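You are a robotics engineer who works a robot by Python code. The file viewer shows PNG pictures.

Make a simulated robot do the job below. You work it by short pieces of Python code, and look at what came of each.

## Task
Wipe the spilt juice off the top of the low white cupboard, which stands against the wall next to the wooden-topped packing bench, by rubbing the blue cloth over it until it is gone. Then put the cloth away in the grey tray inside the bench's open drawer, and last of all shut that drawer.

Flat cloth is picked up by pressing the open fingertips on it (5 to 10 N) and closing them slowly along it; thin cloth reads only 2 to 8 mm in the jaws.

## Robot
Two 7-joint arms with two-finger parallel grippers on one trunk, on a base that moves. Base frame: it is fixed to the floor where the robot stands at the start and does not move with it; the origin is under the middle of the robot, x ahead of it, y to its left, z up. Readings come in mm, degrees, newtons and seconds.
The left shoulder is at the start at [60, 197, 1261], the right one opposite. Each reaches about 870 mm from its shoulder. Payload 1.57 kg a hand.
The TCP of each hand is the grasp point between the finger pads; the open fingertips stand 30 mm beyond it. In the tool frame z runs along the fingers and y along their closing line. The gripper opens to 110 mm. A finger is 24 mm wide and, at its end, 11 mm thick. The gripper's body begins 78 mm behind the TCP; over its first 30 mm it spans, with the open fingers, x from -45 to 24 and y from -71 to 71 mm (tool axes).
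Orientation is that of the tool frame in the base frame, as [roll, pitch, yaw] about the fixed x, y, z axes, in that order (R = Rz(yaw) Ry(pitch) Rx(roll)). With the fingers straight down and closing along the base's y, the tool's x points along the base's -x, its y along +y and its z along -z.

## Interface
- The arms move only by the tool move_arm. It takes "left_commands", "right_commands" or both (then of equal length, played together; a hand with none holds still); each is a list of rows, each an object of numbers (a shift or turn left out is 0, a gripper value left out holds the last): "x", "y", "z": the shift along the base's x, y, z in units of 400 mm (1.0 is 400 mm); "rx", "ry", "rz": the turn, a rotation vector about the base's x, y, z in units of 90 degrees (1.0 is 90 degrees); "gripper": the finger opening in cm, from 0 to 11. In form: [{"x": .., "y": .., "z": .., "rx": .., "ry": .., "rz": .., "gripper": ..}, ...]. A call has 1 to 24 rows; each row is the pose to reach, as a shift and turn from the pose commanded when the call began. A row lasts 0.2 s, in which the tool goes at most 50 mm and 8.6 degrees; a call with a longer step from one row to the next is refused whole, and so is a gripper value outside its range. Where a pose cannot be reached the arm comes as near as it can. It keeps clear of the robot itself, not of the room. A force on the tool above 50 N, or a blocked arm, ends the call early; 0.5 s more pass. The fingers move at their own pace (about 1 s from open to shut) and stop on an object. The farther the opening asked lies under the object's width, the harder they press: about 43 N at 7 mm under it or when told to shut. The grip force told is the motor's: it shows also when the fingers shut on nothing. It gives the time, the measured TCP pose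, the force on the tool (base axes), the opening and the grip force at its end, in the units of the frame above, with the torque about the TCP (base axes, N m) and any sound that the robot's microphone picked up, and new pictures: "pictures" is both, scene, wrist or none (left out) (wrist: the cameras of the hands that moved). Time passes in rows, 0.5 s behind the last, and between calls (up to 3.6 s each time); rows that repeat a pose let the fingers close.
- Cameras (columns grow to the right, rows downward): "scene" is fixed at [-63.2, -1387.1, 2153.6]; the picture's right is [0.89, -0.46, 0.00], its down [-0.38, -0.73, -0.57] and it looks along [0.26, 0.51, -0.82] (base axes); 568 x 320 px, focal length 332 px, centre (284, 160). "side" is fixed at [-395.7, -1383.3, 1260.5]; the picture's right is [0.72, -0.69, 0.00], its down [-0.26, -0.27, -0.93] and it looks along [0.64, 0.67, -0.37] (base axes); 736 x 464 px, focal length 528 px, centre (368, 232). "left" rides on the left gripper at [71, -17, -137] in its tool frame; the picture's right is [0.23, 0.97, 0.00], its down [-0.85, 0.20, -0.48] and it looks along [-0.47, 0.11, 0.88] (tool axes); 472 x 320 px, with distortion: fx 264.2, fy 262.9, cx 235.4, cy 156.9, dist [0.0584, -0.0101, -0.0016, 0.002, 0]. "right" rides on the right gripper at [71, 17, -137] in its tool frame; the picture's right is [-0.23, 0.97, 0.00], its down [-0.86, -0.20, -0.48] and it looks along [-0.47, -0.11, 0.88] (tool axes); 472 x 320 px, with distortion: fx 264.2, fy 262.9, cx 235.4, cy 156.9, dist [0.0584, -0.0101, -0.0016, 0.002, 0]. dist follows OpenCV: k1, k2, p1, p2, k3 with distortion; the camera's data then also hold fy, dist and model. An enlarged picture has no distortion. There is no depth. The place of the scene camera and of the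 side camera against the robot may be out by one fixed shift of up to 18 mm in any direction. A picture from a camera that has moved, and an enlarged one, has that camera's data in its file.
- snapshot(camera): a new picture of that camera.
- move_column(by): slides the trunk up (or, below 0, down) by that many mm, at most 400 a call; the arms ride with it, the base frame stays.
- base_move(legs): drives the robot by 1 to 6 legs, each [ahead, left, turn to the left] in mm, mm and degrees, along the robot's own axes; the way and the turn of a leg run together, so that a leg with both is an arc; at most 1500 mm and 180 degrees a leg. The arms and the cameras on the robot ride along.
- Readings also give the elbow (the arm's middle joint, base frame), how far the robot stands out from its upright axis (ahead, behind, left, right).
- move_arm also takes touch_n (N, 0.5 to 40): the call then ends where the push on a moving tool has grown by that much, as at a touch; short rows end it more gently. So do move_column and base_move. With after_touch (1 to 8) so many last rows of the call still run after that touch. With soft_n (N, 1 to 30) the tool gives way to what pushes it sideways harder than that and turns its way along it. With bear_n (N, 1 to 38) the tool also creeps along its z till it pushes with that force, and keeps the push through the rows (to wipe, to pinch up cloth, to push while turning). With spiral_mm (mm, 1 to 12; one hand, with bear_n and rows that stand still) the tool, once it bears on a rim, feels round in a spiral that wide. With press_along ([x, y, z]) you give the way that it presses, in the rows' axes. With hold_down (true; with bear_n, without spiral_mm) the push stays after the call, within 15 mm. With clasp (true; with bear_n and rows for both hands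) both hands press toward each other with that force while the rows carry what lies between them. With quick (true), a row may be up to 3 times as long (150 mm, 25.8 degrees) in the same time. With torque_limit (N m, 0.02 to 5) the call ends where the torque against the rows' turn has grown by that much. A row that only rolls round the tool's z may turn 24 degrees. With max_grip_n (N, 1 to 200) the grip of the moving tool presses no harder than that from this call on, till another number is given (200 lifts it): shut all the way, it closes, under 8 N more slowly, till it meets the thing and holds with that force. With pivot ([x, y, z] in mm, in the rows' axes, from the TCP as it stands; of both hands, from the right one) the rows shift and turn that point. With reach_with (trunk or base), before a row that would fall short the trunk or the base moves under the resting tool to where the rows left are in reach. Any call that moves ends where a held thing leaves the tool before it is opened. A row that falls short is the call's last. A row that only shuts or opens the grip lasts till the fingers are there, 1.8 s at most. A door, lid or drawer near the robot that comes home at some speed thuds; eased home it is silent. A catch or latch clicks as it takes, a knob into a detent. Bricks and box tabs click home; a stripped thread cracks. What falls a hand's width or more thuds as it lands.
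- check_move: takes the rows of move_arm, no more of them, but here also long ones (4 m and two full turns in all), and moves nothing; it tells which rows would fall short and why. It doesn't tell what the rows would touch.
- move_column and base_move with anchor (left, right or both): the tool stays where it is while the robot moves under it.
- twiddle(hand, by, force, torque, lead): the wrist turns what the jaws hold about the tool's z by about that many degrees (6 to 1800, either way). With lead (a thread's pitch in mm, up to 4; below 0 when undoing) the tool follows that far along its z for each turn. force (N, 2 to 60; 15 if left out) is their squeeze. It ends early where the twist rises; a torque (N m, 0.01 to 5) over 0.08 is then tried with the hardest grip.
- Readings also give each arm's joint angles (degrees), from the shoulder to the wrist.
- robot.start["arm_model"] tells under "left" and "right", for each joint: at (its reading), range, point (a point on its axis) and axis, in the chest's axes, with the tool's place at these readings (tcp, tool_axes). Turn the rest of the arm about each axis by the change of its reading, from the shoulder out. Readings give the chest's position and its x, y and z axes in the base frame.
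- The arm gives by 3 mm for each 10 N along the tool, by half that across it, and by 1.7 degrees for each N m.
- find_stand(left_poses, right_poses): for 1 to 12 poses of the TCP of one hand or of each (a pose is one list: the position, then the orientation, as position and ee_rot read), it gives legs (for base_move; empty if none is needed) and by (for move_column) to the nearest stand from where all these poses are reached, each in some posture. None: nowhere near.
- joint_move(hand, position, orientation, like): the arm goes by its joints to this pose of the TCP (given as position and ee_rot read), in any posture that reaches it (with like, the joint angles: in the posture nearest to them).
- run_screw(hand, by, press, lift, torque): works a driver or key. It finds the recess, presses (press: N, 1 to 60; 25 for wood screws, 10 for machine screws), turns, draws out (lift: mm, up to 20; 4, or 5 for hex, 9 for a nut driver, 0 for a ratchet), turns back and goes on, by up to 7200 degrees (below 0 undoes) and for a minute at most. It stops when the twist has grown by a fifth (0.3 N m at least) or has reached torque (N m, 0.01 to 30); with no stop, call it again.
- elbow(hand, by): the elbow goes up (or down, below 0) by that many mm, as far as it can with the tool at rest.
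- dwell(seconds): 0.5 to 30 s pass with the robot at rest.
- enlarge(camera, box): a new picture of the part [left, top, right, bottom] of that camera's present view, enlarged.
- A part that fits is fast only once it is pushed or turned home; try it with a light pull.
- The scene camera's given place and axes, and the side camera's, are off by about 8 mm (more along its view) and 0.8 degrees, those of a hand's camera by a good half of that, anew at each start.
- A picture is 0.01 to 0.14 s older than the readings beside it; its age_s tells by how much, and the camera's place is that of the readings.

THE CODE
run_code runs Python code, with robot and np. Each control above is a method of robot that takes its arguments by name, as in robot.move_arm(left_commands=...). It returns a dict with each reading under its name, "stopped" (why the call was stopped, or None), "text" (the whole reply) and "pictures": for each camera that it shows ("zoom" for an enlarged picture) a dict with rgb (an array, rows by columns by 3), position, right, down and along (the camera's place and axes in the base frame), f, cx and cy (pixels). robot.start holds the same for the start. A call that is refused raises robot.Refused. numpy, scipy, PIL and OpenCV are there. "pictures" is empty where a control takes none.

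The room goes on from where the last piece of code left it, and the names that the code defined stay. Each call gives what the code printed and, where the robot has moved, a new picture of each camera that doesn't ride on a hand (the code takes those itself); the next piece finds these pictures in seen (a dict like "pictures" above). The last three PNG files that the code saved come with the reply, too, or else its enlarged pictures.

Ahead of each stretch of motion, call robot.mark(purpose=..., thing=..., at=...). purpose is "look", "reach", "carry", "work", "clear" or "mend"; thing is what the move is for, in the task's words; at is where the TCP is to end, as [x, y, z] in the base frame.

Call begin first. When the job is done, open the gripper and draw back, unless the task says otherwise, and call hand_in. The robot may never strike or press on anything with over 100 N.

Request:
begin()

```text
The code runs in /workdir/runs/start0.
time: 0.0
left_position: [450.0, -18.5, 1140.7]
left_ee_rot: [-180.0, -0.2, 179.9]
left_ft_force: [0.1, 0.1, -0.4]
left_moment: [0.01, 0.02, 0.02]
left_width: 110.0
left_gripper_force: 0.2
left_joint angles: [-27.9, 25.5, 1.2, 98.2, -0.6, 56.3, 29.3]
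left_elbow: [207.1, 120.2, 1528.1]
right_position: [338.5, -524.6, 1133.5]
right_ee_rot: [179.9, 0.0, 180.0]
right_ft_force: [-0.7, 0.2, -0.7]
right_moment: [0.05, 0.0, 0.0]
right_width: 110.0
right_gripper_force: 0.1
right_joint angles: [44.1, 23.4, -6.9, 103.0, 3.4, 53.7, -52.5]
right_elbow: [169.9, -311.2, 1531.2]
trunk travel left (down, up): [-756.0, 234.0]
robot x, y, heading: [-1.4, -1.2, -0.1]
stands out: [503.0, 310.0, 289.0, 595.0]
chest position: [3.0, -2.4, 1261.2]
chest axes: [[1.0, 0.0, -0.0018], [0.0, 1.0, 0.0019], [0.0018, -0.0019, 1.0]]
at 0 s; pictures: scene, side
```

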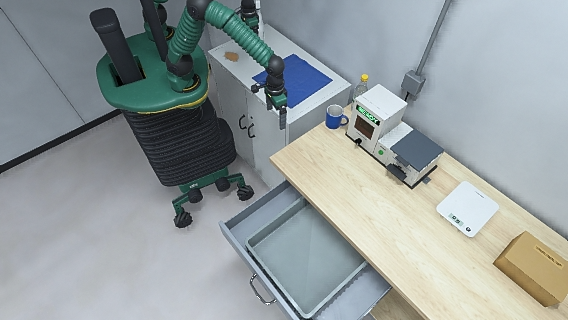

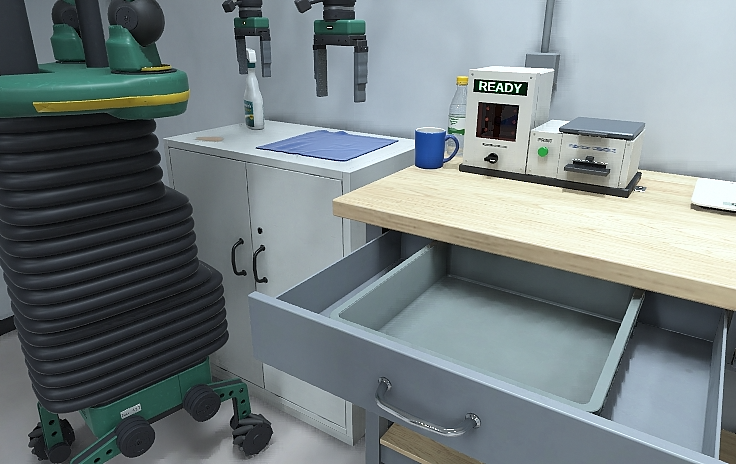

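```python
import json
from PIL import Image
print(robot.start.keys())
print(robot.start['arm_model'])
for k,v in robot.start['pictures'].items():
    print(k,{a:b for a,b in v.items() if a!='rgb'})
L=robot.snapshot(camera='left'); R=robot.snapshot(camera='right')
for r in (L,R):
    for k,v in r['pictures'].items():
        print(k,{a:b for a,b in v.items() if a!='rgb'})
        Image.fromarray(v['rgb']).resize((944,640),Image.LANCZOS).save(k+'.png')
```

```text
dict_keys(['stopped', 'text', 'time', 'left_position', 'left_ee_rot', 'left_ft_force', 'left_moment', 'left_width', 'left_gripper_force', 'left_joint angles', 'left_elbow', 'right_position', 'right_ee_rot', 'right_ft_force', 'right_moment', 'right_width', 'right_gripper_force', 'right_joint angles', 'right_elbow', 'trunk travel left (down, up)', 'robot x, y, heading', 'stands out', 'chest position', 'chest axes', 'pictures', 'arm_model'])
{'left': {'at': [-27.9, 25.46, 1.22, 98.17, -0.6, 56.3, 29.33], 'range': [[-129.0, 129.0], [-18.0, 155.0], [-147.0, 147.0], [2.0, 147.0], [-164.0, 164.0], [-115.0, 115.0], [-172.0, 172.0]], 'point': [[57.9, 199.4, -99.3], [57.7, 199.6, 0.7], [92.9, 181.0, 84.9], [203.1, 122.0, 266.3], [292.4, 72.2, 241.3], [445.3, -13.9, 125.3], [445.5, -14.1, 55.3]], 'axis': [[-0.0018, 0.0019, 1.0], [0.4679, 0.8838, -0.0008], [-0.3782, 0.1994, -0.904], [0.4848, 0.8746, -0.0099], [-0.7269, 0.4091, 0.5516], [0.4898, 0.8718, -0.0012], [-0.0028, 0.0029, 1.0]], 'slides': [False, False, False, False, False, False, False], 'tcp': [446.0, -14.6, -117.7], 'tool_axes': [[-1.0, -0.0001, -0.0028], [-0.0001, 1.0, -0.0029], [0.0028, -0.0029, -1.0]]}, 'right': {'at': [44.09, 23.43, -6.91, 103.0, 3.45, 53.69, -52.48], 'range': [[-129.0, 129.0], [-18.0, 155.0], [-147.0, 147.0], [2.0, 147.0], [-164.0, 164.0], [-115.0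, 115.0], [-172.0, 172.0]], 'point': [[57.9, -195.0, -98.6], [57.7, -194.8, 1.4], [84.1, -220.4, 87.0], [166.1, -305.8, 272.9], [229.3, -384.5, 243.2], [333.0, -519.2, 119.3], [333.2, -519.4, 49.3]], 'axis': [[0.0018, -0.0019, -1.0], [0.6958, 0.7183, -0.0001], [0.2839, -0.2749, 0.9186], [0.7701, 0.6362, -0.0476], [0.4928, -0.6406, -0.5889], [0.7931, 0.6091, 0.001], [0.0032, -0.0025, -1.0]], 'slides': [False, False, False, False, False, False, False], 'tcp': [333.7, -519.8, -123.7], 'tool_axes': [[-1.0, -0.0001, -0.0032], [-0.0001, 1.0, -0.0025], [0.0032, -0.0025, -1.0]]}}
scene {'position': array([  -63.2, -1387.1,  2153.6]), 'right': array([ 0.8874, -0.461 ,  0.    ]), 'down': array([-0.3777, -0.7271, -0.5734]), 'along': array([ 0.2643,  0.5088, -0.8193]), 'f': 331.5, 'cx': 284.0, 'cy': 160.0, 'age_s': 0.09}
right {'position': array([ 267.1, -508. , 1268.5]), 'right': array([0.2275, 0.9738, 0.0021]), 'down': array([ 0.8554, -0.2009,  0.4774]), 'along': array([ 0.4653, -0.1068, -0.8786]), 'f': 264.2, 'cx': 235.4, 'cy': 156.9, 'fy': 262.9, 'dist': array([ 0.0584, -0.0101, -0.0016,  0.002 ,  0.    ]), 'model': 'radial', 'age_s': 0.088}
left {'position': array([ 379.5,  -35.6, 1277.3]), 'right': array([-0.2258,  0.9741,  0.0017]), 'down': array([0.8566, 0.1978, 0.4766]), 'along': array([ 0.4639,  0.109 , -0.8791]), 'f': 264.2, 'cx': 235.4, 'cy': 156.9, 'fy': 262.9, 'dist': array([ 0.0584, -0.0101, -0.0016,  0.002 ,  0.    ]), 'model': 'radial', 'age_s': 0.094}
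side {'position': array([ -395.7, -1383.3,  1260.5]), 'right': array([ 0.7239, -0.6899,  0.    ]), 'down': array([-0.2552, -0.2679, -0.929 ]), 'along': array([ 0.6409,  0.6726, -0.37  ]), 'f': 528.4, 'cx': 368.0, 'cy': 232.0, 'age_s': 0.085}
left {'position': array([ 379.5,  -35.6, 1277.3]), 'right': array([-0.2258,  0.9741,  0.0017]), 'down': array([0.8566, 0.1978, 0.4766]), 'along': array([ 0.4639,  0.109 , -0.8791]), 'f': 264.2, 'cx': 235.4, 'cy': 156.9, 'fy': 262.9, 'dist': array([ 0.0584, -0.0101, -0.0016,  0.002 ,  0.    ]), 'model': 'radial', 'age_s': 0.094}
right {'position': array([ 267.1, -508. , 1268.5]), 'right': array([0.2275, 0.9738, 0.0021]), 'down': array([ 0.8554, -0.2009,  0.4774]), 'along': array([ 0.4653, -0.1068, -0.8786]), 'f': 264.2, 'cx': 235.4, 'cy': 156.9, 'fy': 262.9, 'dist': array([ 0.0584, -0.0101, -0.0016,  0.002 ,  0.    ]), 'model': 'radial', 'age_s': 0.088}
at 0 s; pictures: left.png, right.png
```

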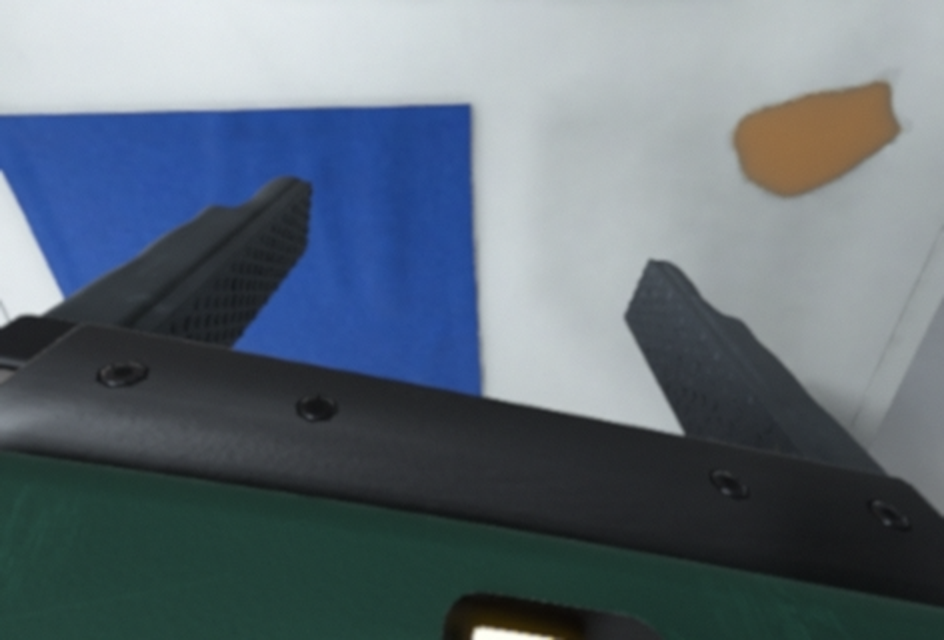

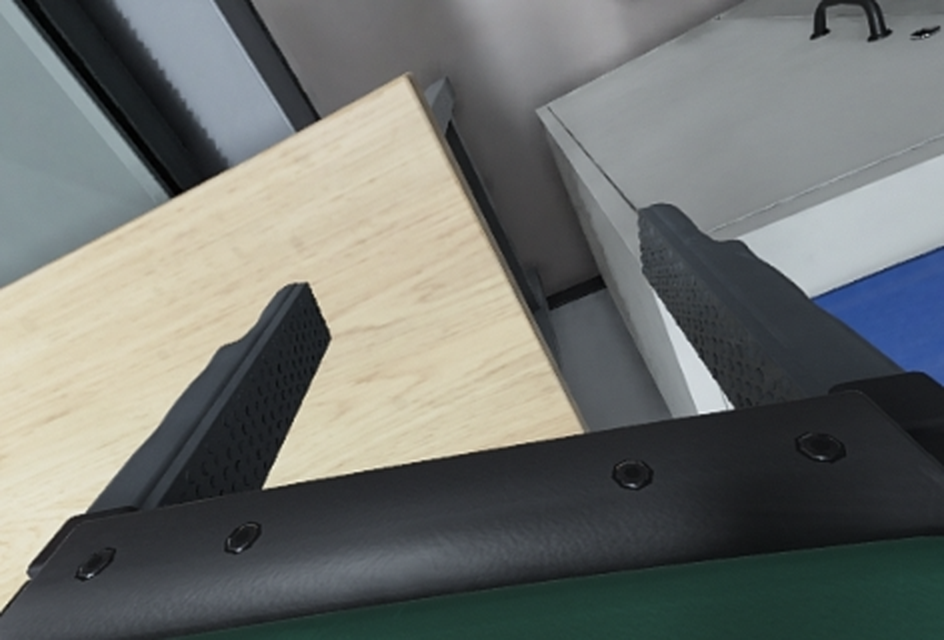

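```python
P0=robot.start['pictures']
Z={}
def zoom(cam,box,name):
    r=robot.enlarge(camera=cam,box=box)
    v=r['pictures']['zoom']
    Z[name]=v
    Image.fromarray(v['rgb']).save(name+'.png')
    print(name,v['rgb'].shape,{a:b for a,b in v.items() if a!='rgb'})
    return v
zoom('scene',[190,0,370,140],'a')
zoom('side',[150,90,430,220],'b')
zoom('scene',[200,150,420,320],'c')
```

```text
a (320, 568, 3) {'position': array([  -63.2, -1387.1,  2153.6]), 'right': array([ 0.8874, -0.461 ,  0.    ]), 'down': array([-0.3777, -0.7271, -0.5734]), 'along': array([ 0.2643,  0.5088, -0.8193]), 'f': 757.6, 'cx': 293.1, 'cy': 365.7, 'age_s': 0.09}
b (464, 736, 3) {'position': array([ -395.7, -1383.3,  1260.5]), 'right': array([ 0.7239, -0.6899,  0.    ]), 'down': array([-0.2552, -0.2679, -0.929 ]), 'along': array([ 0.6409,  0.6726, -0.37  ]), 'f': 1388.8, 'cx': 573.0, 'cy': 434.4, 'age_s': 0.085}
c (320, 568, 3) {'position': array([  -63.2, -1387.1,  2153.6]), 'right': array([ 0.8874, -0.461 ,  0.    ]), 'down': array([-0.3777, -0.7271, -0.5734]), 'along': array([ 0.2643,  0.5088, -0.8193]), 'f': 623.9, 'cx': 235.1, 'cy': 18.8, 'age_s': 0.09}
at 0 s; pictures: a.png, b.png, c.png
```

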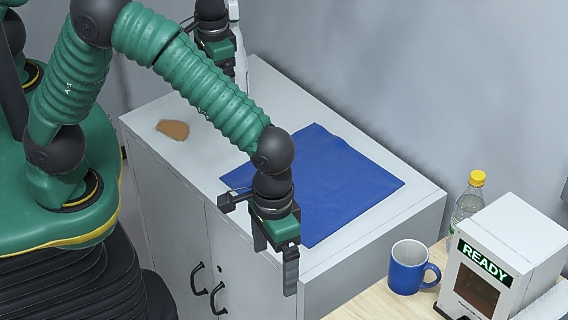

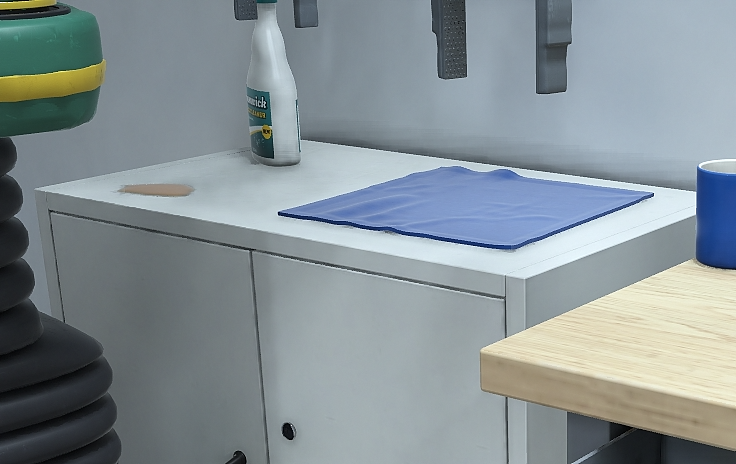

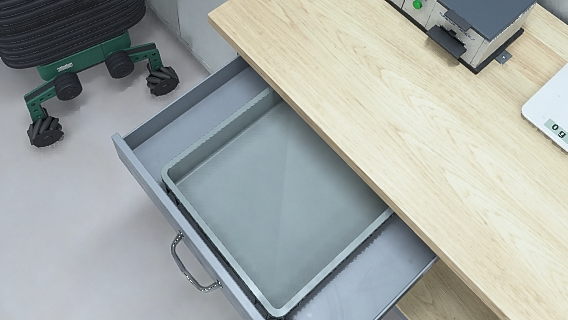

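```python
import cv2
def ray(v,u,w):
    if 'dist' in v:
        K=np.array([[v['f'],0,v['cx']],[0,v['fy'],v['cy']],[0,0,1]])
        x,y=cv2.undistortPoints(np.array([[[u,w]]],float),K,np.array(v['dist']))[0,0]
    else:
        x=(u-v['cx'])/v['f']; y=(w-v['cy'])/v.get('fy',v['f'])
    d=np.array(v['along'])+x*np.array(v['right'])+y*np.array(v['down'])
    return np.array(v['position'],float),d/np.linalg.norm(d)
def onz(v,u,w,z):
    o,d=ray(v,u,w); return o+d*(z-o[2])/d[2]
def tri(*obs):
    A=np.zeros((3,3));b=np.zeros(3);rs=[]
    for v,u,w in obs:
        o,d=ray(v,u,w);M=np.eye(3)-np.outer(d,d);A+=M;b+=M@o;rs.append((o,M))
    p=np.linalg.solve(A,b)
    return p.round(1),[round(float(np.linalg.norm(M@(p-o))),1) for o,M in rs]
def proj(v,p):
    q=np.array(p,float)-v['position']
    x,y,z=q@v['right'],q@v['down'],q@v['along']
    if 'dist' in v:
        K=np.array([[v['f'],0,v['cx']],[0,v['fy'],v['cy']],[0,0,1]])
        return cv2.projectPoints(np.array([[x,y,z]]),np.zeros(3),np.zeros(3),K,np.array(v['dist']))[0][0,0]
    return np.array([v['cx']+v['f']*x/z,v['cy']+v['f']*y/z])
np.set_printoptions(suppress=True,precision=1)
a,b,c=Z['a'],Z['b'],Z['c']
l=L['pictures']['left']; r=R['pictures']['right']; sc=P0['scene']; sd=P0['side']
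print('cup front left',tri((a,118,117),(b,36,189)))
print('cup front right',tri((a,302,284),(b,526,279)))
print('cloth front left',tri((a,219,178),(b,278,212),(l,235,52)))
print('cloth back right',tri((a,405,184),(b,654,193)))
print('cloth back left',tri((a,315,122),(b,447,167)))
print('cloth front right',tri((a,310,248),(b,512,248)))
print('spill',tri((a,173,129),(b,160,189),(l,405,69)))
print('bench corner',tri((c,208,14),(b,481,350),(r,204,36.5)))
print('drawer front left top',tri((c,113,136),(sd,249,295)))
print('handle L',tri((c,180,236),(sd,384,384)))
print('handle R',tri((c,219,284),(sd,473,420)))
print('tray FL',tri((c,163,172),(sd,333,314)))
print('tray FR',tri((c,277,317),(sd,598,408)))
```

```text
cup front left (array([297.2, 297.6, 909.4]), [1.1, 1.1])
cup front right (array([ 453.5, -430.4,  910.3]), [2.0, 2.0])
cloth front left (array([430.5, -30.7, 909.6]), [7.9, 4.3, 9.1])
cloth back right (array([ 818.1, -260.3,  912.3]), [7.3, 7.3])
cloth back left (array([739. ,  41.3, 913. ]), [3.4, 3.4])
cloth front right (array([ 516.3, -343.5,  912.8]), [5.1, 5.1])
spill (array([402.3, 189.9, 910.7]), [6.0, 2.3, 8.2])
bench corner (array([ 287.5, -557.6,  902.9]), [7.9, 5.1, 6.6])
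drawer front left top (array([ -37.3, -748.7,  876.2]), [1.6, 1.6])
handle L (array([   5.3, -998.1,  828.7]), [4.2, 4.2])
handle R (array([   35.1, -1117.3,   827.3]), [6.3, 6.3])
tray FL (array([  27.1, -871.2,  868.9]), [3.3, 3.3])
tray FR (array([  103.3, -1228. ,   872. ]), [6.5, 6.5])
at 0 s; pictures: none, as the robot has not moved
```

```python
def projN(v,P):
    q=P-v['position']
    X=np.stack([q@v['right'],q@v['down'],q@v['along']],-1)
    x=X[...,0]/X[...,2]; y=X[...,1]/X[...,2]
    if 'dist' in v:
        k1,k2,p1,p2,k3=v['dist']; r2=x*x+y*y
        bad=r2>2.2
        f=1+k1*r2+k2*r2**2+k3*r2**3
        x,y=x*f+2*p1*x*y+p2*(r2+2*x*x), y*f+p1*(r2+2*y*y)+2*p2*x*y
        x=np.where(bad,99,x)
    x=np.where(X[...,2]<=0,99,x)
    return v['cx']+v['f']*x, v['cy']+v.get('fy',v['f'])*y
def top(v,z,xr,yr,s=1.0,grid=50):
    # picture up = +x, picture left = +y
    xs=np.arange(xr[1],xr[0],-1/s); ys=np.arange(yr[1],yr[0],-1/s)
    X,Y=np.meshgrid(xs,ys,indexing='ij')
    u,w=projN(v,np.stack([X,Y,np.full_like(X,z)],-1))
    im=cv2.remap(np.ascontiguousarray(v['rgb']),(u-0.5).astype(np.float32),(w-0.5).astype(np.float32),cv2.INTER_CUBIC)
    ov=im.copy()
    for x in range(int(np.ceil(xr[0]/grid))*grid,xr[1],grid):
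        i=int((xr[1]-x)*s); cv2.line(ov,(0,i),(im.shape[1],i),(255,255,0),1)
    for y in range(int(np.ceil(yr[0]/grid))*grid,yr[1],grid):
        j=int((yr[1]-y)*s); cv2.line(ov,(j,0),(j,im.shape[0]),(255,255,0),1)
    im=cv2.addWeighted(im,0.75,ov,0.25,0)
    for x in range(int(np.ceil(xr[0]/grid))*grid,xr[1],grid):
        cv2.putText(im,str(x),(0,int((xr[1]-x)*s)),0,0.4,(255,0,0),1)
    for y in range(int(np.ceil(yr[0]/grid))*grid,yr[1],grid):
        cv2.putText(im,str(y),(int((yr[1]-y)*s),12),0,0.4,(255,0,0),1)
    return im
Image.fromarray(top(a,910,(250,900),(-500,450))).save('ta.png')
Image.fromarray(top(l,910,(250,900),(-500,450))).save('tl.png')
Image.fromarray(top(b,910,(250,900),(-500,450))).save('tb.png')
```

```text
at 0 s; pictures: ta.png, tl.png, tb.png
```

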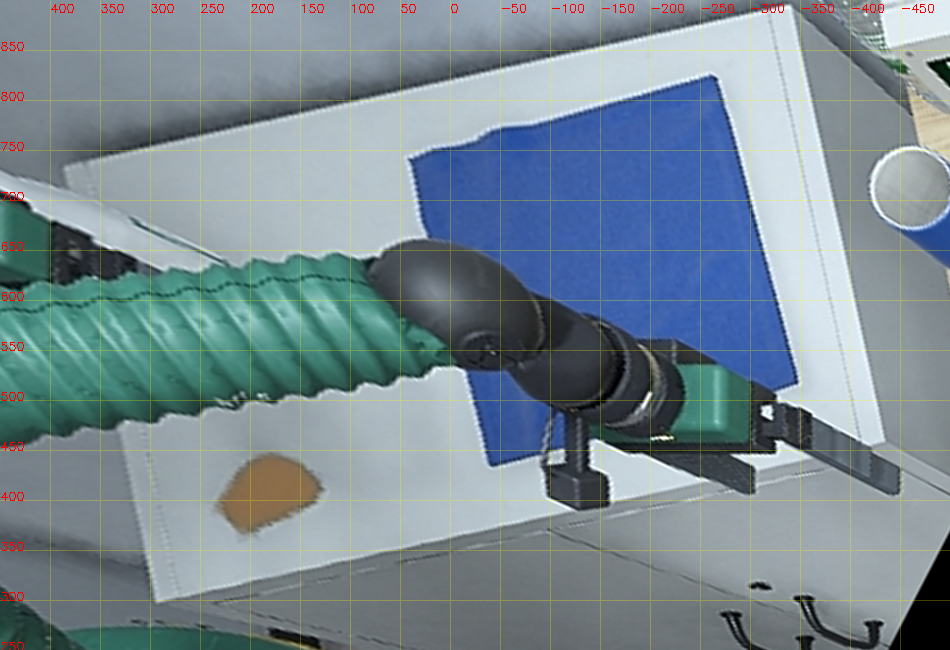

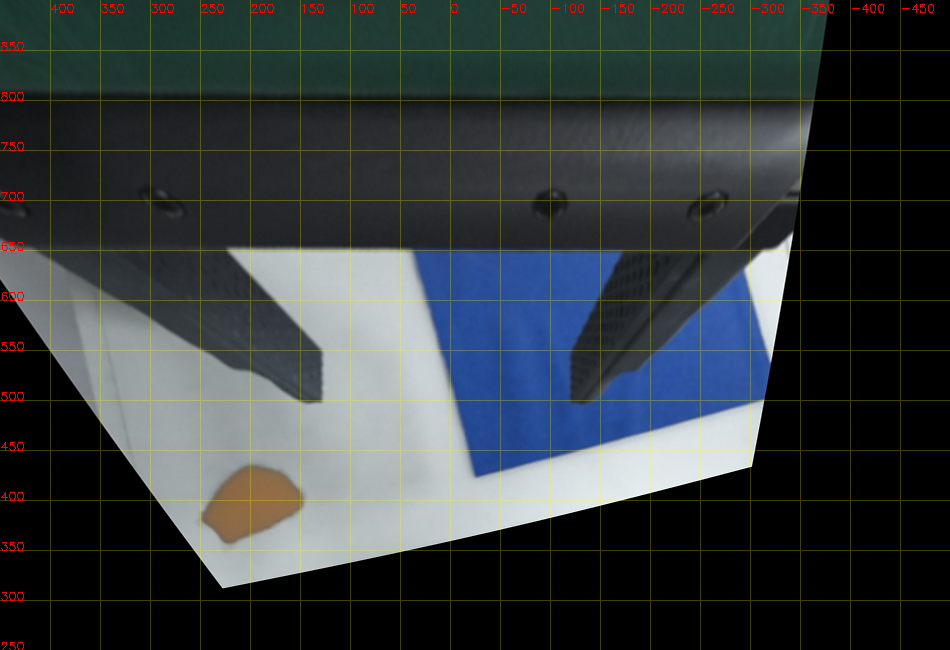

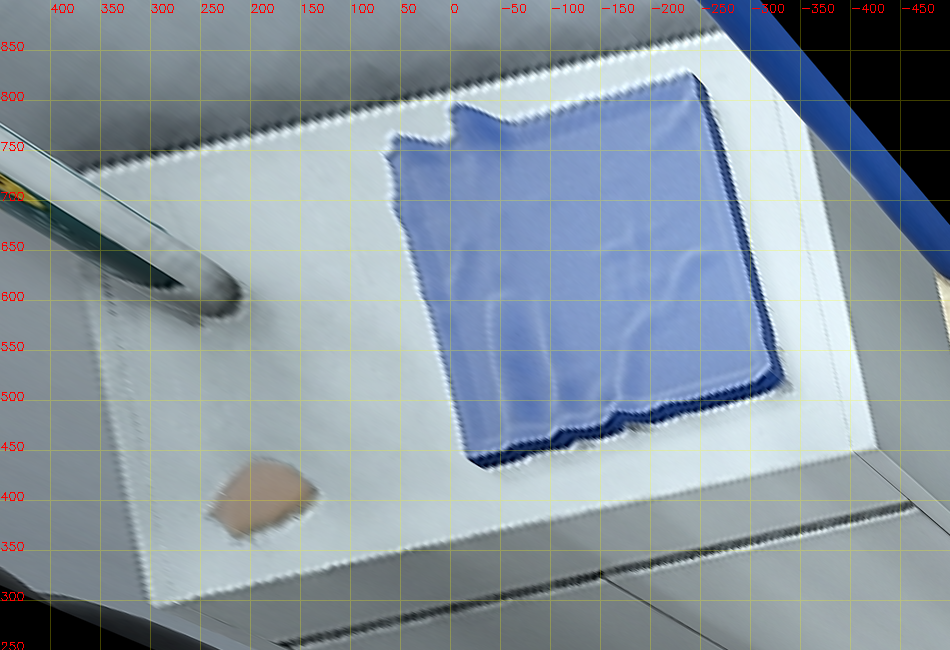

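```python
from scipy.spatial.transform import Rotation as Rot
from scipy.interpolate import CubicSpline, PchipInterpolator
print('left wall',onz(sc,0,172,0),onz(sc,120,114,0))
Image.fromarray(top(sc,0,(-1000,1000),(-1500,1500),s=0.3,grid=200)).save('floor.png')
ST={'r':robot.start}
def pos(h): return np.array(ST['r'][h+'_position'],float)
def ori(h): return Rot.from_euler('xyz',ST['r'][h+'_ee_rot'],degrees=True)
DOWN=Rot.from_euler('xyz',[180,0,180],degrees=True)
def yawR(d): return Rot.from_euler('z',d,degrees=True)*DOWN
def mkrow(dp,rv=(0,0,0),g=None):
    r=dict(x=float(dp[0])/400,y=float(dp[1])/400,z=float(dp[2])/400,rx=float(rv[0])/90,ry=float(rv[1])/90,rz=float(rv[2])/90)
    if g is not None: r['gripper']=float(np.clip(g,0,11))
    return r
def ease(n,k=3):
    v=np.array([min(1,(i+1)/k,(n-i)/k) for i in range(n)]); return np.cumsum(v)/v.sum()
def path(h,wps,Rend=None,g=None,n=None,vmax=45,wmax=7.8,rfrac=1.0):
    p0=pos(h); P=np.array([p0]+[np.array(w,float) for w in wps])
    d=np.r_[0,np.cumsum(np.maximum(np.linalg.norm(np.diff(P,axis=0),axis=1),1e-3))]
    f=PchipInterpolator(d,P,axis=0); Q=f(np.linspace(0,d[-1],600))
    s=np.r_[0,np.cumsum(np.linalg.norm(np.diff(Q,axis=0),axis=1))]
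    rv=np.zeros(3) if Rend is None else (Rend*ori(h).inv()).as_rotvec(degrees=True)
    if n is None: n=int(np.ceil(max(s[-1]/vmax,np.linalg.norm(rv)/wmax/rfrac)))+2
    g0=ST['r'][h+'_width']/10
    rows=[]
    for e in ease(n):
        q=np.array([np.interp(e*s[-1],s,Q[:,i]) for i in range(3)])
        rows.append(mkrow(q-p0,rv*min(1,e/rfrac),None if g is None else g0+(g-g0)*e))
    return rows
def show(r,hs=('right',)):
    ST['r']=r
    print('t',r['time'],'stopped',r['stopped'])
    for h in hs:
        print(h,r[h+'_position'],r[h+'_ee_rot'],'F',r[h+'_ft_force'],'M',r[h+'_moment'],'w',r[h+'_width'],'gf',r[h+'_gripper_force'],'q',r[h+'_joint angles'],'elb',r[h+'_elbow'])
    for k in r:
        if k not in robot.start: print(k,r[k])
rr=path('right',[(560,-240,1075),(634,-143,968)],yawR(14),g=9)
ll=path('left',[(400,260,1150),(300,500,1150)],yawR(45),n=len(rr))
print(len(rr))
print(robot.check_move(left_commands=ll,right_commands=rr)['text'])
print(robot.find_stand(right_poses=[[634,-143,940,180,0,194],[360,260,940,180,0,194],[440,260,940,180,0,194],[370,120,940,180,0,194]])['text'])
```

```text
left wall [-1369.7   862.3     0. ] [-419.3 1051.9    0. ]
14
every row is in reach
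legs: [[-75.0, -75.0, 0.0], [0.0, 0.0, 60.0]]
by: 0.0
at 0 s; pictures: scene, side, floor.png
```

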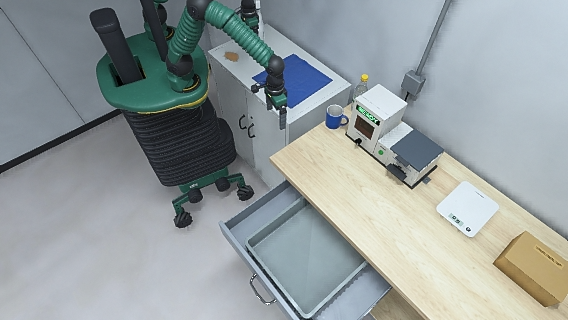

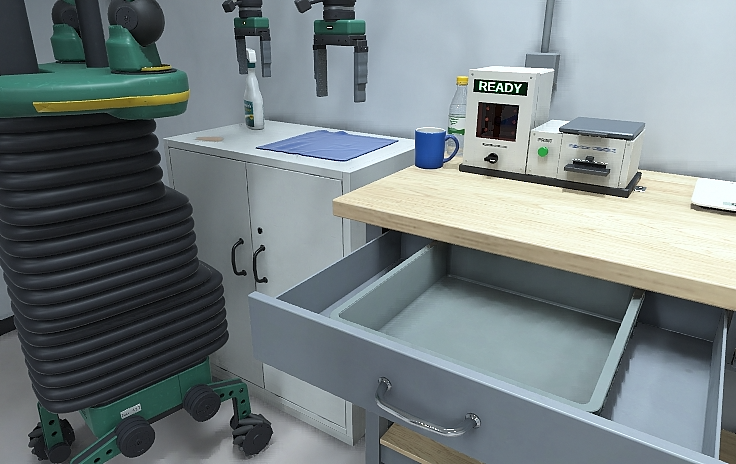

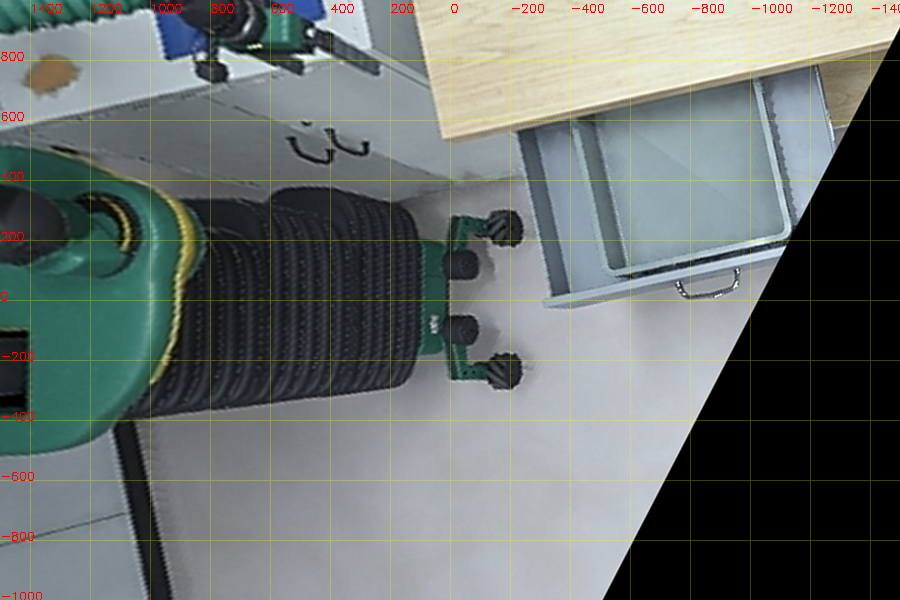

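```python
def chk(h,pts,Rs,other=None):
    p0=pos(h);rows=[]
    for p,R_ in zip(pts,Rs):
        rows.append(mkrow(np.array(p)-p0,(R_*ori(h).inv()).as_rotvec(degrees=True)))
    kw={h+'_commands':rows}
    if other is not None:
        o='left' if h=='right' else 'right'
        kw[o+'_commands']=[mkrow(np.array(other[0])-pos(o),(other[1]*ori(o).inv()).as_rotvec(degrees=True))]*len(rows)
    return robot.check_move(**kw)['text']
for p in ([634,-143,940],[360,260,940],[430,260,940],[370,120,940],[450,140,940]):
    print('R',p,chk('right',[[634,-143,968],p],[yawR(14)]*2,other=([300,500,1150],yawR(45))))
    print('   ',robot.find_stand(right_poses=[p+[180,0,194]])['text'].replace('\n',' '))
for p in ([634,-143,940],[600,-120,940],[570,-100,940],[540,-80,940],[350,260,940],[370,120,940]):
    print('L',p,chk('left',[p],[yawR(14)]))
```

```text
R [634, -143, 940] every row is in reach
    legs: [[0.0, 0.0, 30.0]] by: 0.0
R [360, 260, 940] every row is in reach
    legs: [[0.0, 225.0, 0.0]] by: -100.0
R [430, 260, 940] right hand would fall short: row 2 (row 2: the arm would meet the robot's body; short by 11.0 mm and 0.0 degrees; no clear posture reaches the last pose from here; it does with the base 141.0 mm ahead and 141.0 to the left; it does with the tool turned by [26.0, -15.0, 0.0] degrees about the base axes; with reach_with the robot looks for a place from which the rows are in reach)
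    legs: [[-75.0, 75.0, 0.0], [0.0, 0.0, 30.0]] by: 0.0
R [370, 120, 940] every row is in reach
    legs: [[0.0, 75.0, 0.0]] by: -100.0
R [450, 140, 940] every row is in reach
    legs: [[-75.0, 75.0, 0.0], [0.0, 0.0, 15.0]] by: -100.0
L [634, -143, 940] left hand would fall short: row 1 (row 1: the arm is stretched; short by 63.0 mm and 3.0 degrees; no clear posture reaches the last pose from here; it does with the base 71.0 mm ahead and -71.0 to the left; it does with the tool turned by [-15.0, -26.0, 0.0] degrees about the base axes; with reach_with the robot looks for a place from which the rows are in reach)
L [600, -120, 940] left hand would fall short: row 1 (row 1: the arm is stretched; short by 12.0 mm and 1.0 degrees; no clear posture reaches the last pose from here; it does with the base 100.0 mm ahead and 0.0 to the left; it does with the tool turned by [-8.0, -13.0, 0.0] degrees about the base axes; with reach_with the robot looks for a place from which the rows are in reach)
L [570, -100, 940] every row is in reach
L [540, -80, 940] every row is in reach
L [350, 260, 940] every row is in reach
L [370, 120, 940] every row is in reach
at 0 s; pictures: scene, side
```

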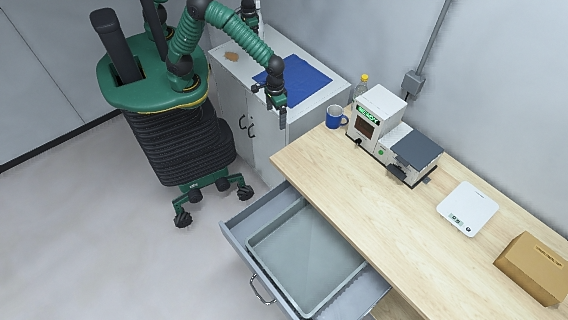

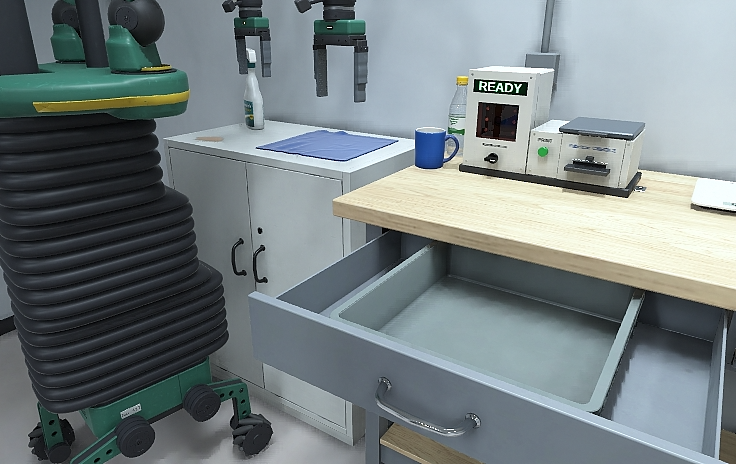

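```python
for oth in (([300,500,1150],yawR(45)),([220,560,1150],yawR(60)),([120,560,1150],yawR(60))):
  for yw in (14,35):
    for p in ([430,260,940],[440,230,940],[400,270,940]):
        print(oth[0],yw,p,chk('right',[[634,-143,968],[440,100,945],p],[yawR(yw)]*3,other=oth)[:130])
```

```text
[300, 500, 1150] 14 [430, 260, 940] right hand would fall short: row 3 (row 3: the arm would meet the robot's body; short by 10.0 mm and 0.0 degrees; no clear posture
[300, 500, 1150] 14 [440, 230, 940] every row is in reach
[300, 500, 1150] 14 [400, 270, 940] right hand would fall short: row 3 (row 3: the arm would meet the robot's body; short by 11.0 mm and 0.0 degrees; no clear posture
[300, 500, 1150] 35 [430, 260, 940] right hand would fall short: row 3 (row 3: the arm would meet the robot's body; short by 10.0 mm and 0.0 degrees; no clear posture
[300, 500, 1150] 35 [440, 230, 940] every row is in reach
[300, 500, 1150] 35 [400, 270, 940] right hand would fall short: row 3 (row 3: the arm would meet the robot's body; short by 11.0 mm and 0.0 degrees; no clear posture
[220, 560, 1150] 14 [430, 260, 940] right hand would fall short: row 3 (row 3: the arm would meet the robot's body; short by 10.0 mm and 0.0 degrees; no clear posture
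[220, 560, 1150] 14 [440, 230, 940] every row is in reach
[220, 560, 1150] 14 [400, 270, 940] right hand would fall short: row 3 (row 3: the arm would meet the robot's body; short by 11.0 mm and 0.0 degrees; no clear posture
[220, 560, 1150] 35 [430, 260, 940] right hand would fall short: row 3 (row 3: the arm would meet the robot's body; short by 8.0 mm and 0.0 degrees; no clear posture 
[220, 560, 1150] 35 [440, 230, 940] every row is in reach
[220, 560, 1150] 35 [400, 270, 940] right hand would fall short: row 3 (row 3: the arm would meet the robot's body; short by 11.0 mm and 0.0 degrees; no clear posture
[120, 560, 1150] 14 [430, 260, 940] right hand would fall short: row 3 (row 3: the arm would meet the robot's body; short by 10.0 mm and 0.0 degrees; no clear posture
[120, 560, 1150] 14 [440, 230, 940] every row is in reach
[120, 560, 1150] 14 [400, 270, 940] right hand would fall short: row 3 (row 3: the arm would meet the robot's body; short by 11.0 mm and 0.0 degrees; no clear posture
[120, 560, 1150] 35 [430, 260, 940] right hand would fall short: row 3 (row 3: the arm would meet the robot's body; short by 10.0 mm and 0.0 degrees; no clear posture
[120, 560, 1150] 35 [440, 230, 940] every row is in reach
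[120, 560, 1150] 35 [400, 270, 940] right hand would fall short: row 3 (row 3: the arm would meet the robot's body; short by 11.0 mm and 0.0 degrees; no clear posture
at 0 s; pictures: scene, side
```

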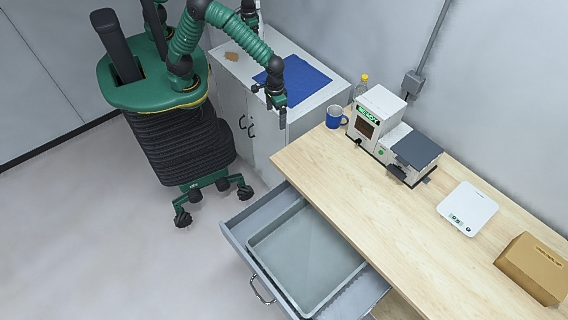

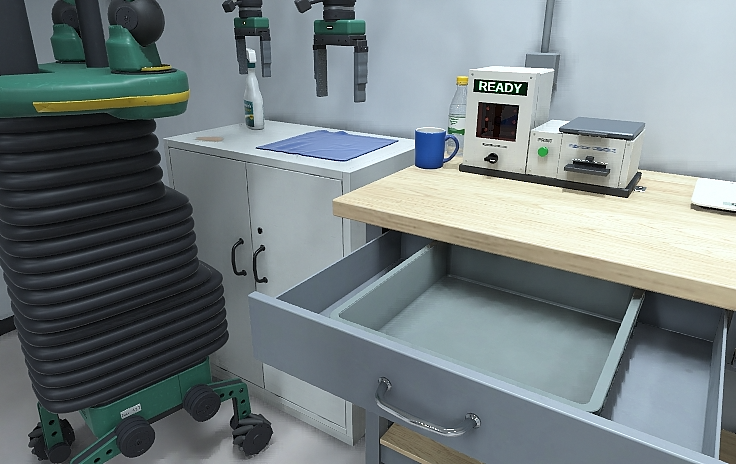

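```python
oth=([300,500,1150],yawR(45))
for dz in (-40,0,50,100,150):
    for p in ([430,270],[385,290],[350,280],[455,220],[640,-143]):
        print(dz,p,chk('right',[[634,-143,968+dz],[440,100,945+dz],p+[940+dz]],[yawR(14)]*3,other=oth)[:110])
```

```text
-40 [430, 270] right hand would fall short: row 3 (row 3: the arm would meet the robot's body; short by 21.0 mm and 0.0 degre
-40 [385, 290] right hand would fall short: row 3 (row 3: the arm would meet the robot's body; short by 37.0 mm and 0.0 degre
-40 [350, 280] right hand would fall short: row 3 (row 3: the arm would meet the robot's body; short by 21.0 mm and 0.0 degre
-40 [455, 220] every row is in reach
-40 [640, -143] every row is in reach
0 [430, 270] right hand would fall short: row 3 (row 3: the arm would meet the robot's body; short by 21.0 mm and 0.0 degre
0 [385, 290] right hand would fall short: row 3 (row 3: the arm would meet the robot's body; short by 25.0 mm and 0.0 degre
0 [350, 280] right hand would fall short: row 3 (row 3: the arm would meet the robot's body; short by 11.0 mm and 0.0 degre
0 [455, 220] every row is in reach
0 [640, -143] every row is in reach
50 [430, 270] right hand would fall short: row 3 (row 3: the arm would meet the robot's body; short by 11.0 mm and 0.0 degre
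50 [385, 290] right hand would fall short: row 3 (row 3: the arm would meet the robot's body; short by 25.0 mm and 0.0 degre
50 [350, 280] right hand would fall short: row 3 (row 3: the arm would meet the robot's body; short by 9.0 mm and 0.0 degree
50 [455, 220] every row is in reach
50 [640, -143] every row is in reach
100 [430, 270] right hand would fall short: row 3 (row 3: the arm would meet the robot's body; short by 11.0 mm and 0.0 degre
100 [385, 290] right hand would fall short: row 3 (row 3: the arm would meet the robot's body; short by 25.0 mm and 0.0 degre
100 [350, 280] right hand would fall short: row 3 (row 3: the arm would meet the robot's body; short by 9.0 mm and 0.0 degree
100 [455, 220] every row is in reach
100 [640, -143] every row is in reach
150 [430, 270] right hand would fall short: row 3 (row 3: the arm would meet the robot's body; short by 21.0 mm and 0.0 degre
150 [385, 290] right hand would fall short: row 3 (row 3: the arm would meet the robot's body; short by 25.0 mm and 0.0 degre
150 [350, 280] right hand would fall short: row 3 (row 3: the arm would meet the robot's body; short by 11.0 mm and 0.0 degre
150 [455, 220] every row is in reach
150 [640, -143] every row is in reach
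at 0 s; pictures: scene, side
```

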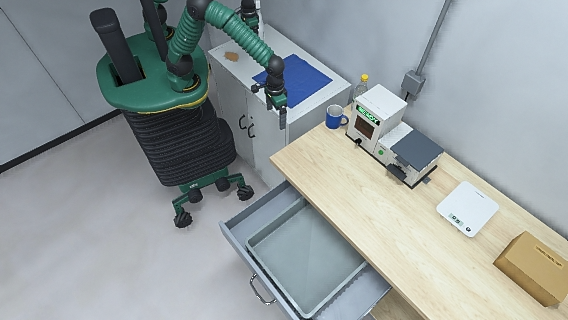

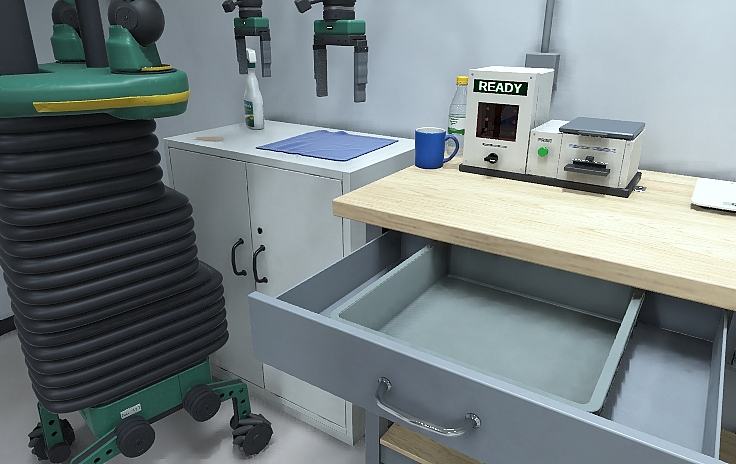

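```python
robot.mark(purpose='reach',thing='blue cloth',at=[628,-140,944])
r=robot.base_move(legs=[[10,-200,0]]); show(r,('left',)); print(r['robot x, y, heading'])
if r['stopped'] is None:
    rows=path('left',[(590,-155,1060),(628,-140,966)],yawR(14),g=9)
    t=robot.check_move(left_commands=rows)['text']; print(len(rows),t)
    if 'every row' in t:
        r=robot.move_arm(left_commands=rows,pictures='wrist'); show(r,('left',))
        l1=r['pictures']['left']
        Image.fromarray(l1['rgb']).resize((944,640),Image.LANCZOS).save('l.png')
        zoom('side',[150,60,430,200],'b1')
```

```text
t 2.5 stopped None
left [459.9, -213.1, 1140.5] [-179.7, -0.1, -179.9] F [-1.1, -0.1, 0.0] M [-0.02, -0.01, 0.01] w 110.0 gf 0.0 q [-21.9, 25.4, 8.2, 98.6, -4.1, 56.3, 31.7] elb [221.1, -69.1, 1527.6]
[11.3, -201.3, -0.0]
9 every row is in reach
t 5.7 stopped None
left [626.2, -143.5, 967.2] [179.7, -0.1, -166.4] F [-0.6, 0.1, -0.1] M [-0.01, 0.03, 0.0] w 89.7 gf 0.1 q [-12.8, 65.0, 2.3, 60.1, -2.7, 55.1, 29.0] elb [358.7, -71.1, 1360.9]
left joints allow a turn about the tool's z of [220.0, -150.0]
b1 (464, 736, 3) {'position': array([ -395.7, -1383.3,  1260.5]), 'right': array([ 0.7, -0.7,  0. ]), 'down': array([-0.3, -0.3, -0.9]), 'along': array([ 0.6,  0.7, -0.4]), 'f': 1388.8, 'cx': 573.0, 'cy': 500.1, 'age_s': 0.102}
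at 6 s; pictures: scene, side, l.png, b1.png
```

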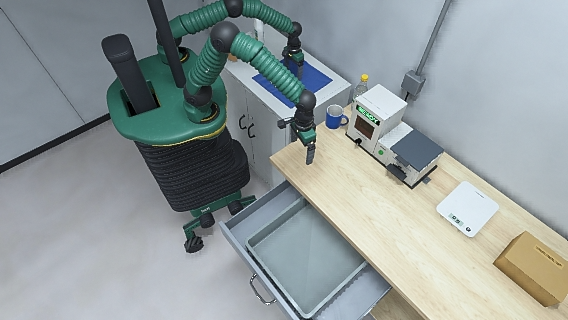

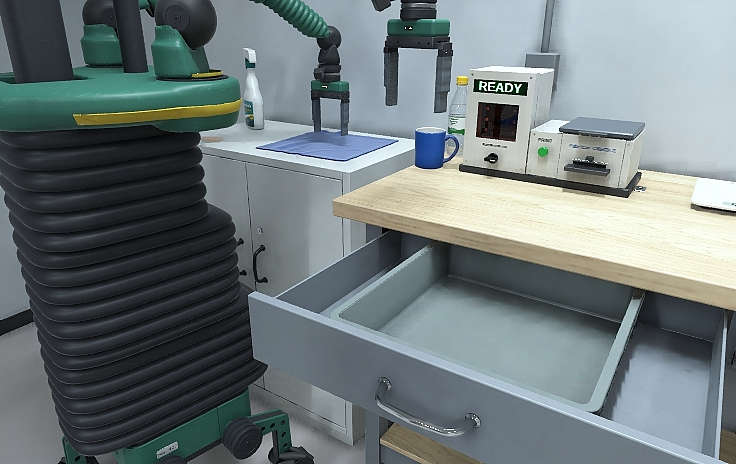

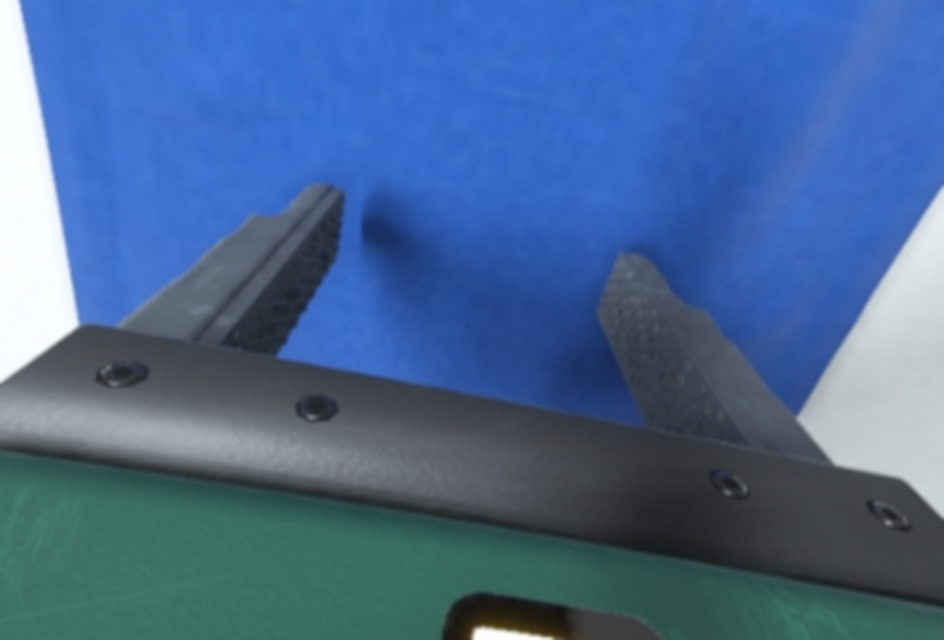

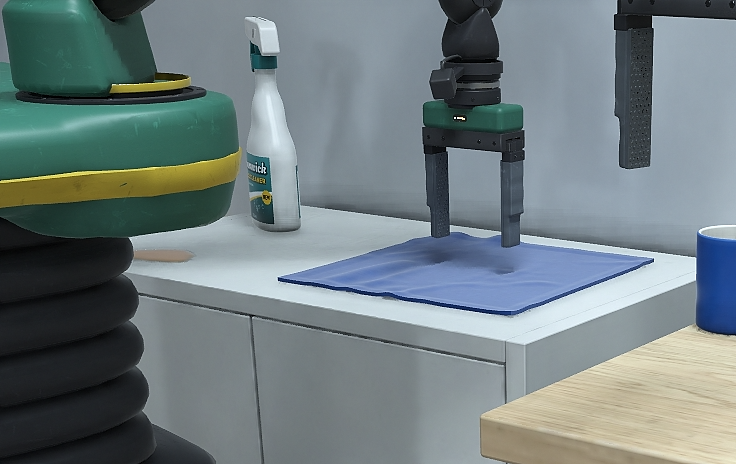

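```python
np.set_printoptions(suppress=True,precision=2)
rows=[mkrow((0,0,-4*(i+1))) for i in range(10)]
r=robot.move_arm(left_commands=rows,touch_n=3); show(r,('left',))
if r['stopped']:
    rows=[mkrow((0,0,0))]*2+[mkrow((0,0,0),g=9*(1-(i+1)/15)) for i in range(15)]+[mkrow((0,0,0),g=0)]
    r=robot.move_arm(left_commands=rows,bear_n=7,pictures='wrist'); show(r,('left',))
    l2=r['pictures']['left']
    Image.fromarray(l2['rgb']).resize((944,640),Image.LANCZOS).save('l.png')
    zoom('side',[230,80,430,190],'b1')
```

```text
t 8.3 stopped stopped in row 10 (left hand): the force on the tool changed by as much as was asked; the commanded pose now lies on the row's line, as far along as the tool got
left [628.3, -143.8, 935.4] [179.8, -0.1, -166.4] F [0.2, -0.6, 0.8] M [-0.03, -0.02, 0.0] w 89.7 gf 0.0 q [-12.9, 69.7, 2.2, 57.1, -2.7, 53.3, 29.0] elb [364.3, -76.4, 1335.7]
left joints allow a turn about the tool's z of [220.0, -150.0]
stopped in row 10 (left hand) the force on the tool changed by as much as was asked; the commanded pose now lies on the row's line, as far along as the tool got
t 12.3 stopped None
left [629.2, -144.2, 933.9] [179.7, 0.3, -166.1] F [-1.5, 0.0, 8.0] M [-0.07, 0.06, -0.01] w 9.7 gf 41.3 q [-13.1, 70.0, 1.9, 56.8, -2.7, 53.1, 29.4] elb [365.8, -72.9, 1335.7]
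left_mean force [0.05, 0.03, 6.69]
right_mean force [0.09, -0.01, 0.12]
left joints allow a turn about the tool's z of [220.0, -150.0]
b1 (464, 736, 3) {'position': array([ -395.7, -1383.3,  1260.5]), 'right': array([ 0.72, -0.69,  0.  ]), 'down': array([-0.26, -0.27, -0.93]), 'along': array([ 0.64,  0.67, -0.37]), 'f': 1944.3, 'cx': 507.8, 'cy': 589.0, 'age_s': 0.099}
at 12 s; pictures: scene, side, l.png, b1.png
```

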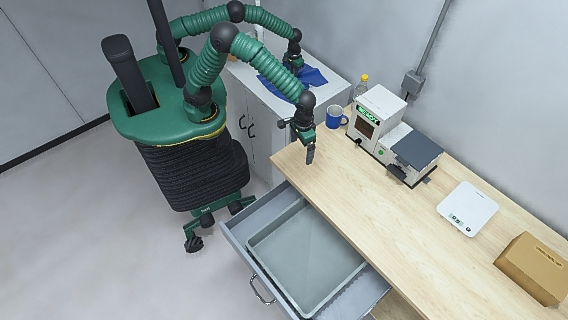

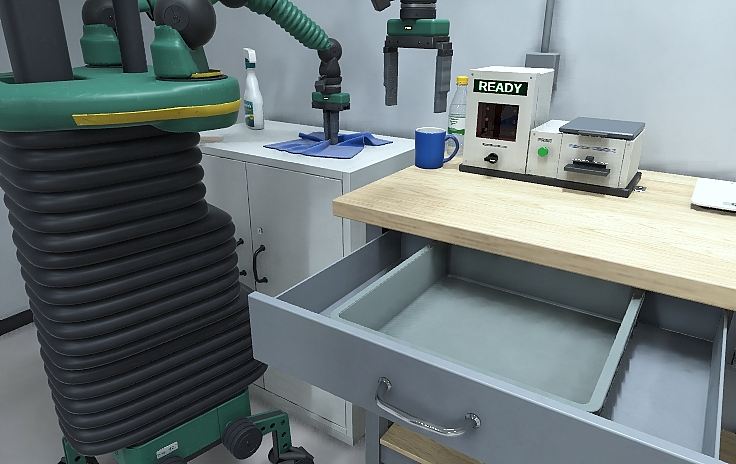

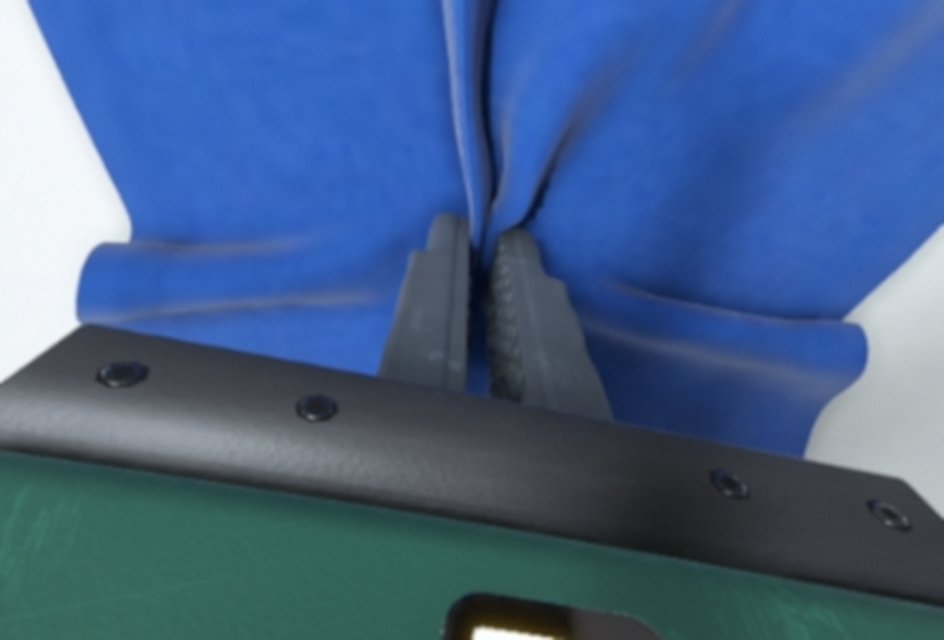

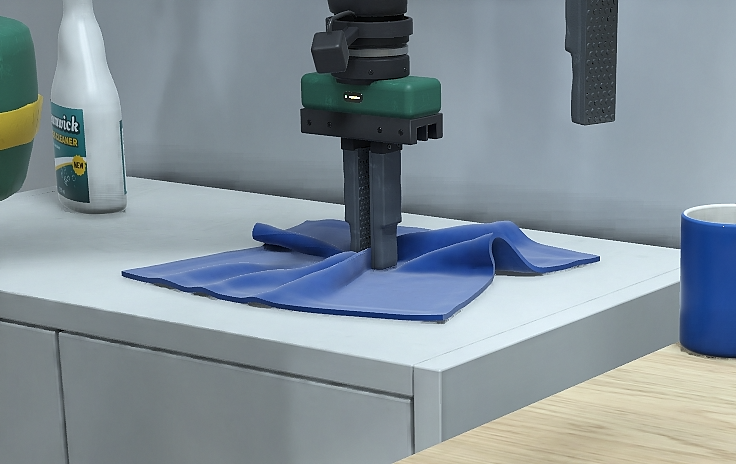

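```python
ZT=901
nn=np.array([np.cos(np.radians(12.1)),np.sin(np.radians(12.1)),0]); tt=np.array([-nn[1],nn[0],0])  # into the wall; to the left
def spill(v,box=None,th=25):
    im=v['rgb'].astype(int)
    m=((im[...,0]-im[...,2]>th)&(im[...,0]-im[...,1]>12)).astype(np.uint8)
    if box is not None:
        k=np.zeros_like(m);k[box[1]:box[3],box[0]:box[2]]=1;m*=k
    cs,_=cv2.findContours(m,cv2.RETR_EXTERNAL,cv2.CHAIN_APPROX_NONE)
    c_=max(cs,key=len)[:,0]
    return np.array([onz(v,u+.5,w+.5,ZT) for u,w in c_])
for nm,v,box in (('left',l,(340,20,472,120)),('scene',a,(140,110,200,150)),('side',b,(100,170,220,210))):
    S=spill(v,box,20)
    print(nm,S.mean(0),'n',(S@nn).min().round(),(S@nn).max().round(),'t',(S@tt).min().round(),(S@tt).max().round())
S0=spill(l,(340,20,472,120),20)
print(np.c_[S0@nn,S0@tt][::12].round())
for nm,p in (('FL a',onz(a,118,117,ZT)),('FL b',onz(b,36,189,ZT)),('FR a',onz(a,302,284,ZT)),('FR b',onz(b,526,279,ZT)),('left edge l',onz(l,460,178,ZT)),('front edge r',onz(R['pictures']['right'],440,90,ZT)),('bottle front',onz(b,276,165,ZT))):
    print(nm,p,round(p@nn),round(p@tt))
print('tip seen',proj(Z['b1'],pos('left')-[0,0,30]))
```

```text
left [394.82 204.38 901.  ] n 397.0 468.0 t 65.0 168.0
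scene [411.06 194.59 901.  ] n 412.0 477.0 t 56.0 150.0
side [421.07 224.77 901.  ] n 439.0 485.0 t 91.0 167.0
[[397. 145.]
 [401. 132.]
 [402. 118.]
 [404. 104.]
 [409.  90.]
 [414.  76.]
 [424.  65.]
 [439.  70.]
 [456.  82.]
 [465. 101.]
 [467. 118.]
 [461. 132.]
 [452. 145.]
 [441. 156.]
 [428. 167.]
 [413. 158.]
 [399. 151.]]
FL a [300.41 308.07 901.  ] 358 238
FL b [313.51 339.92 901.  ] 378 267
FR a [ 458.46 -425.    901.  ] 359 -512
FR b [ 475.8  -402.39  901.  ] 381 -493
left edge l [534.6  376.87 901.  ] 602 256
front edge r [ 424.55 -260.56  901.  ] 360 -344
bottle front [618.81 268.62 901.  ] 661 133
tip seen [372.45 274.71]
at 12 s; pictures: none, as the robot has not moved
```

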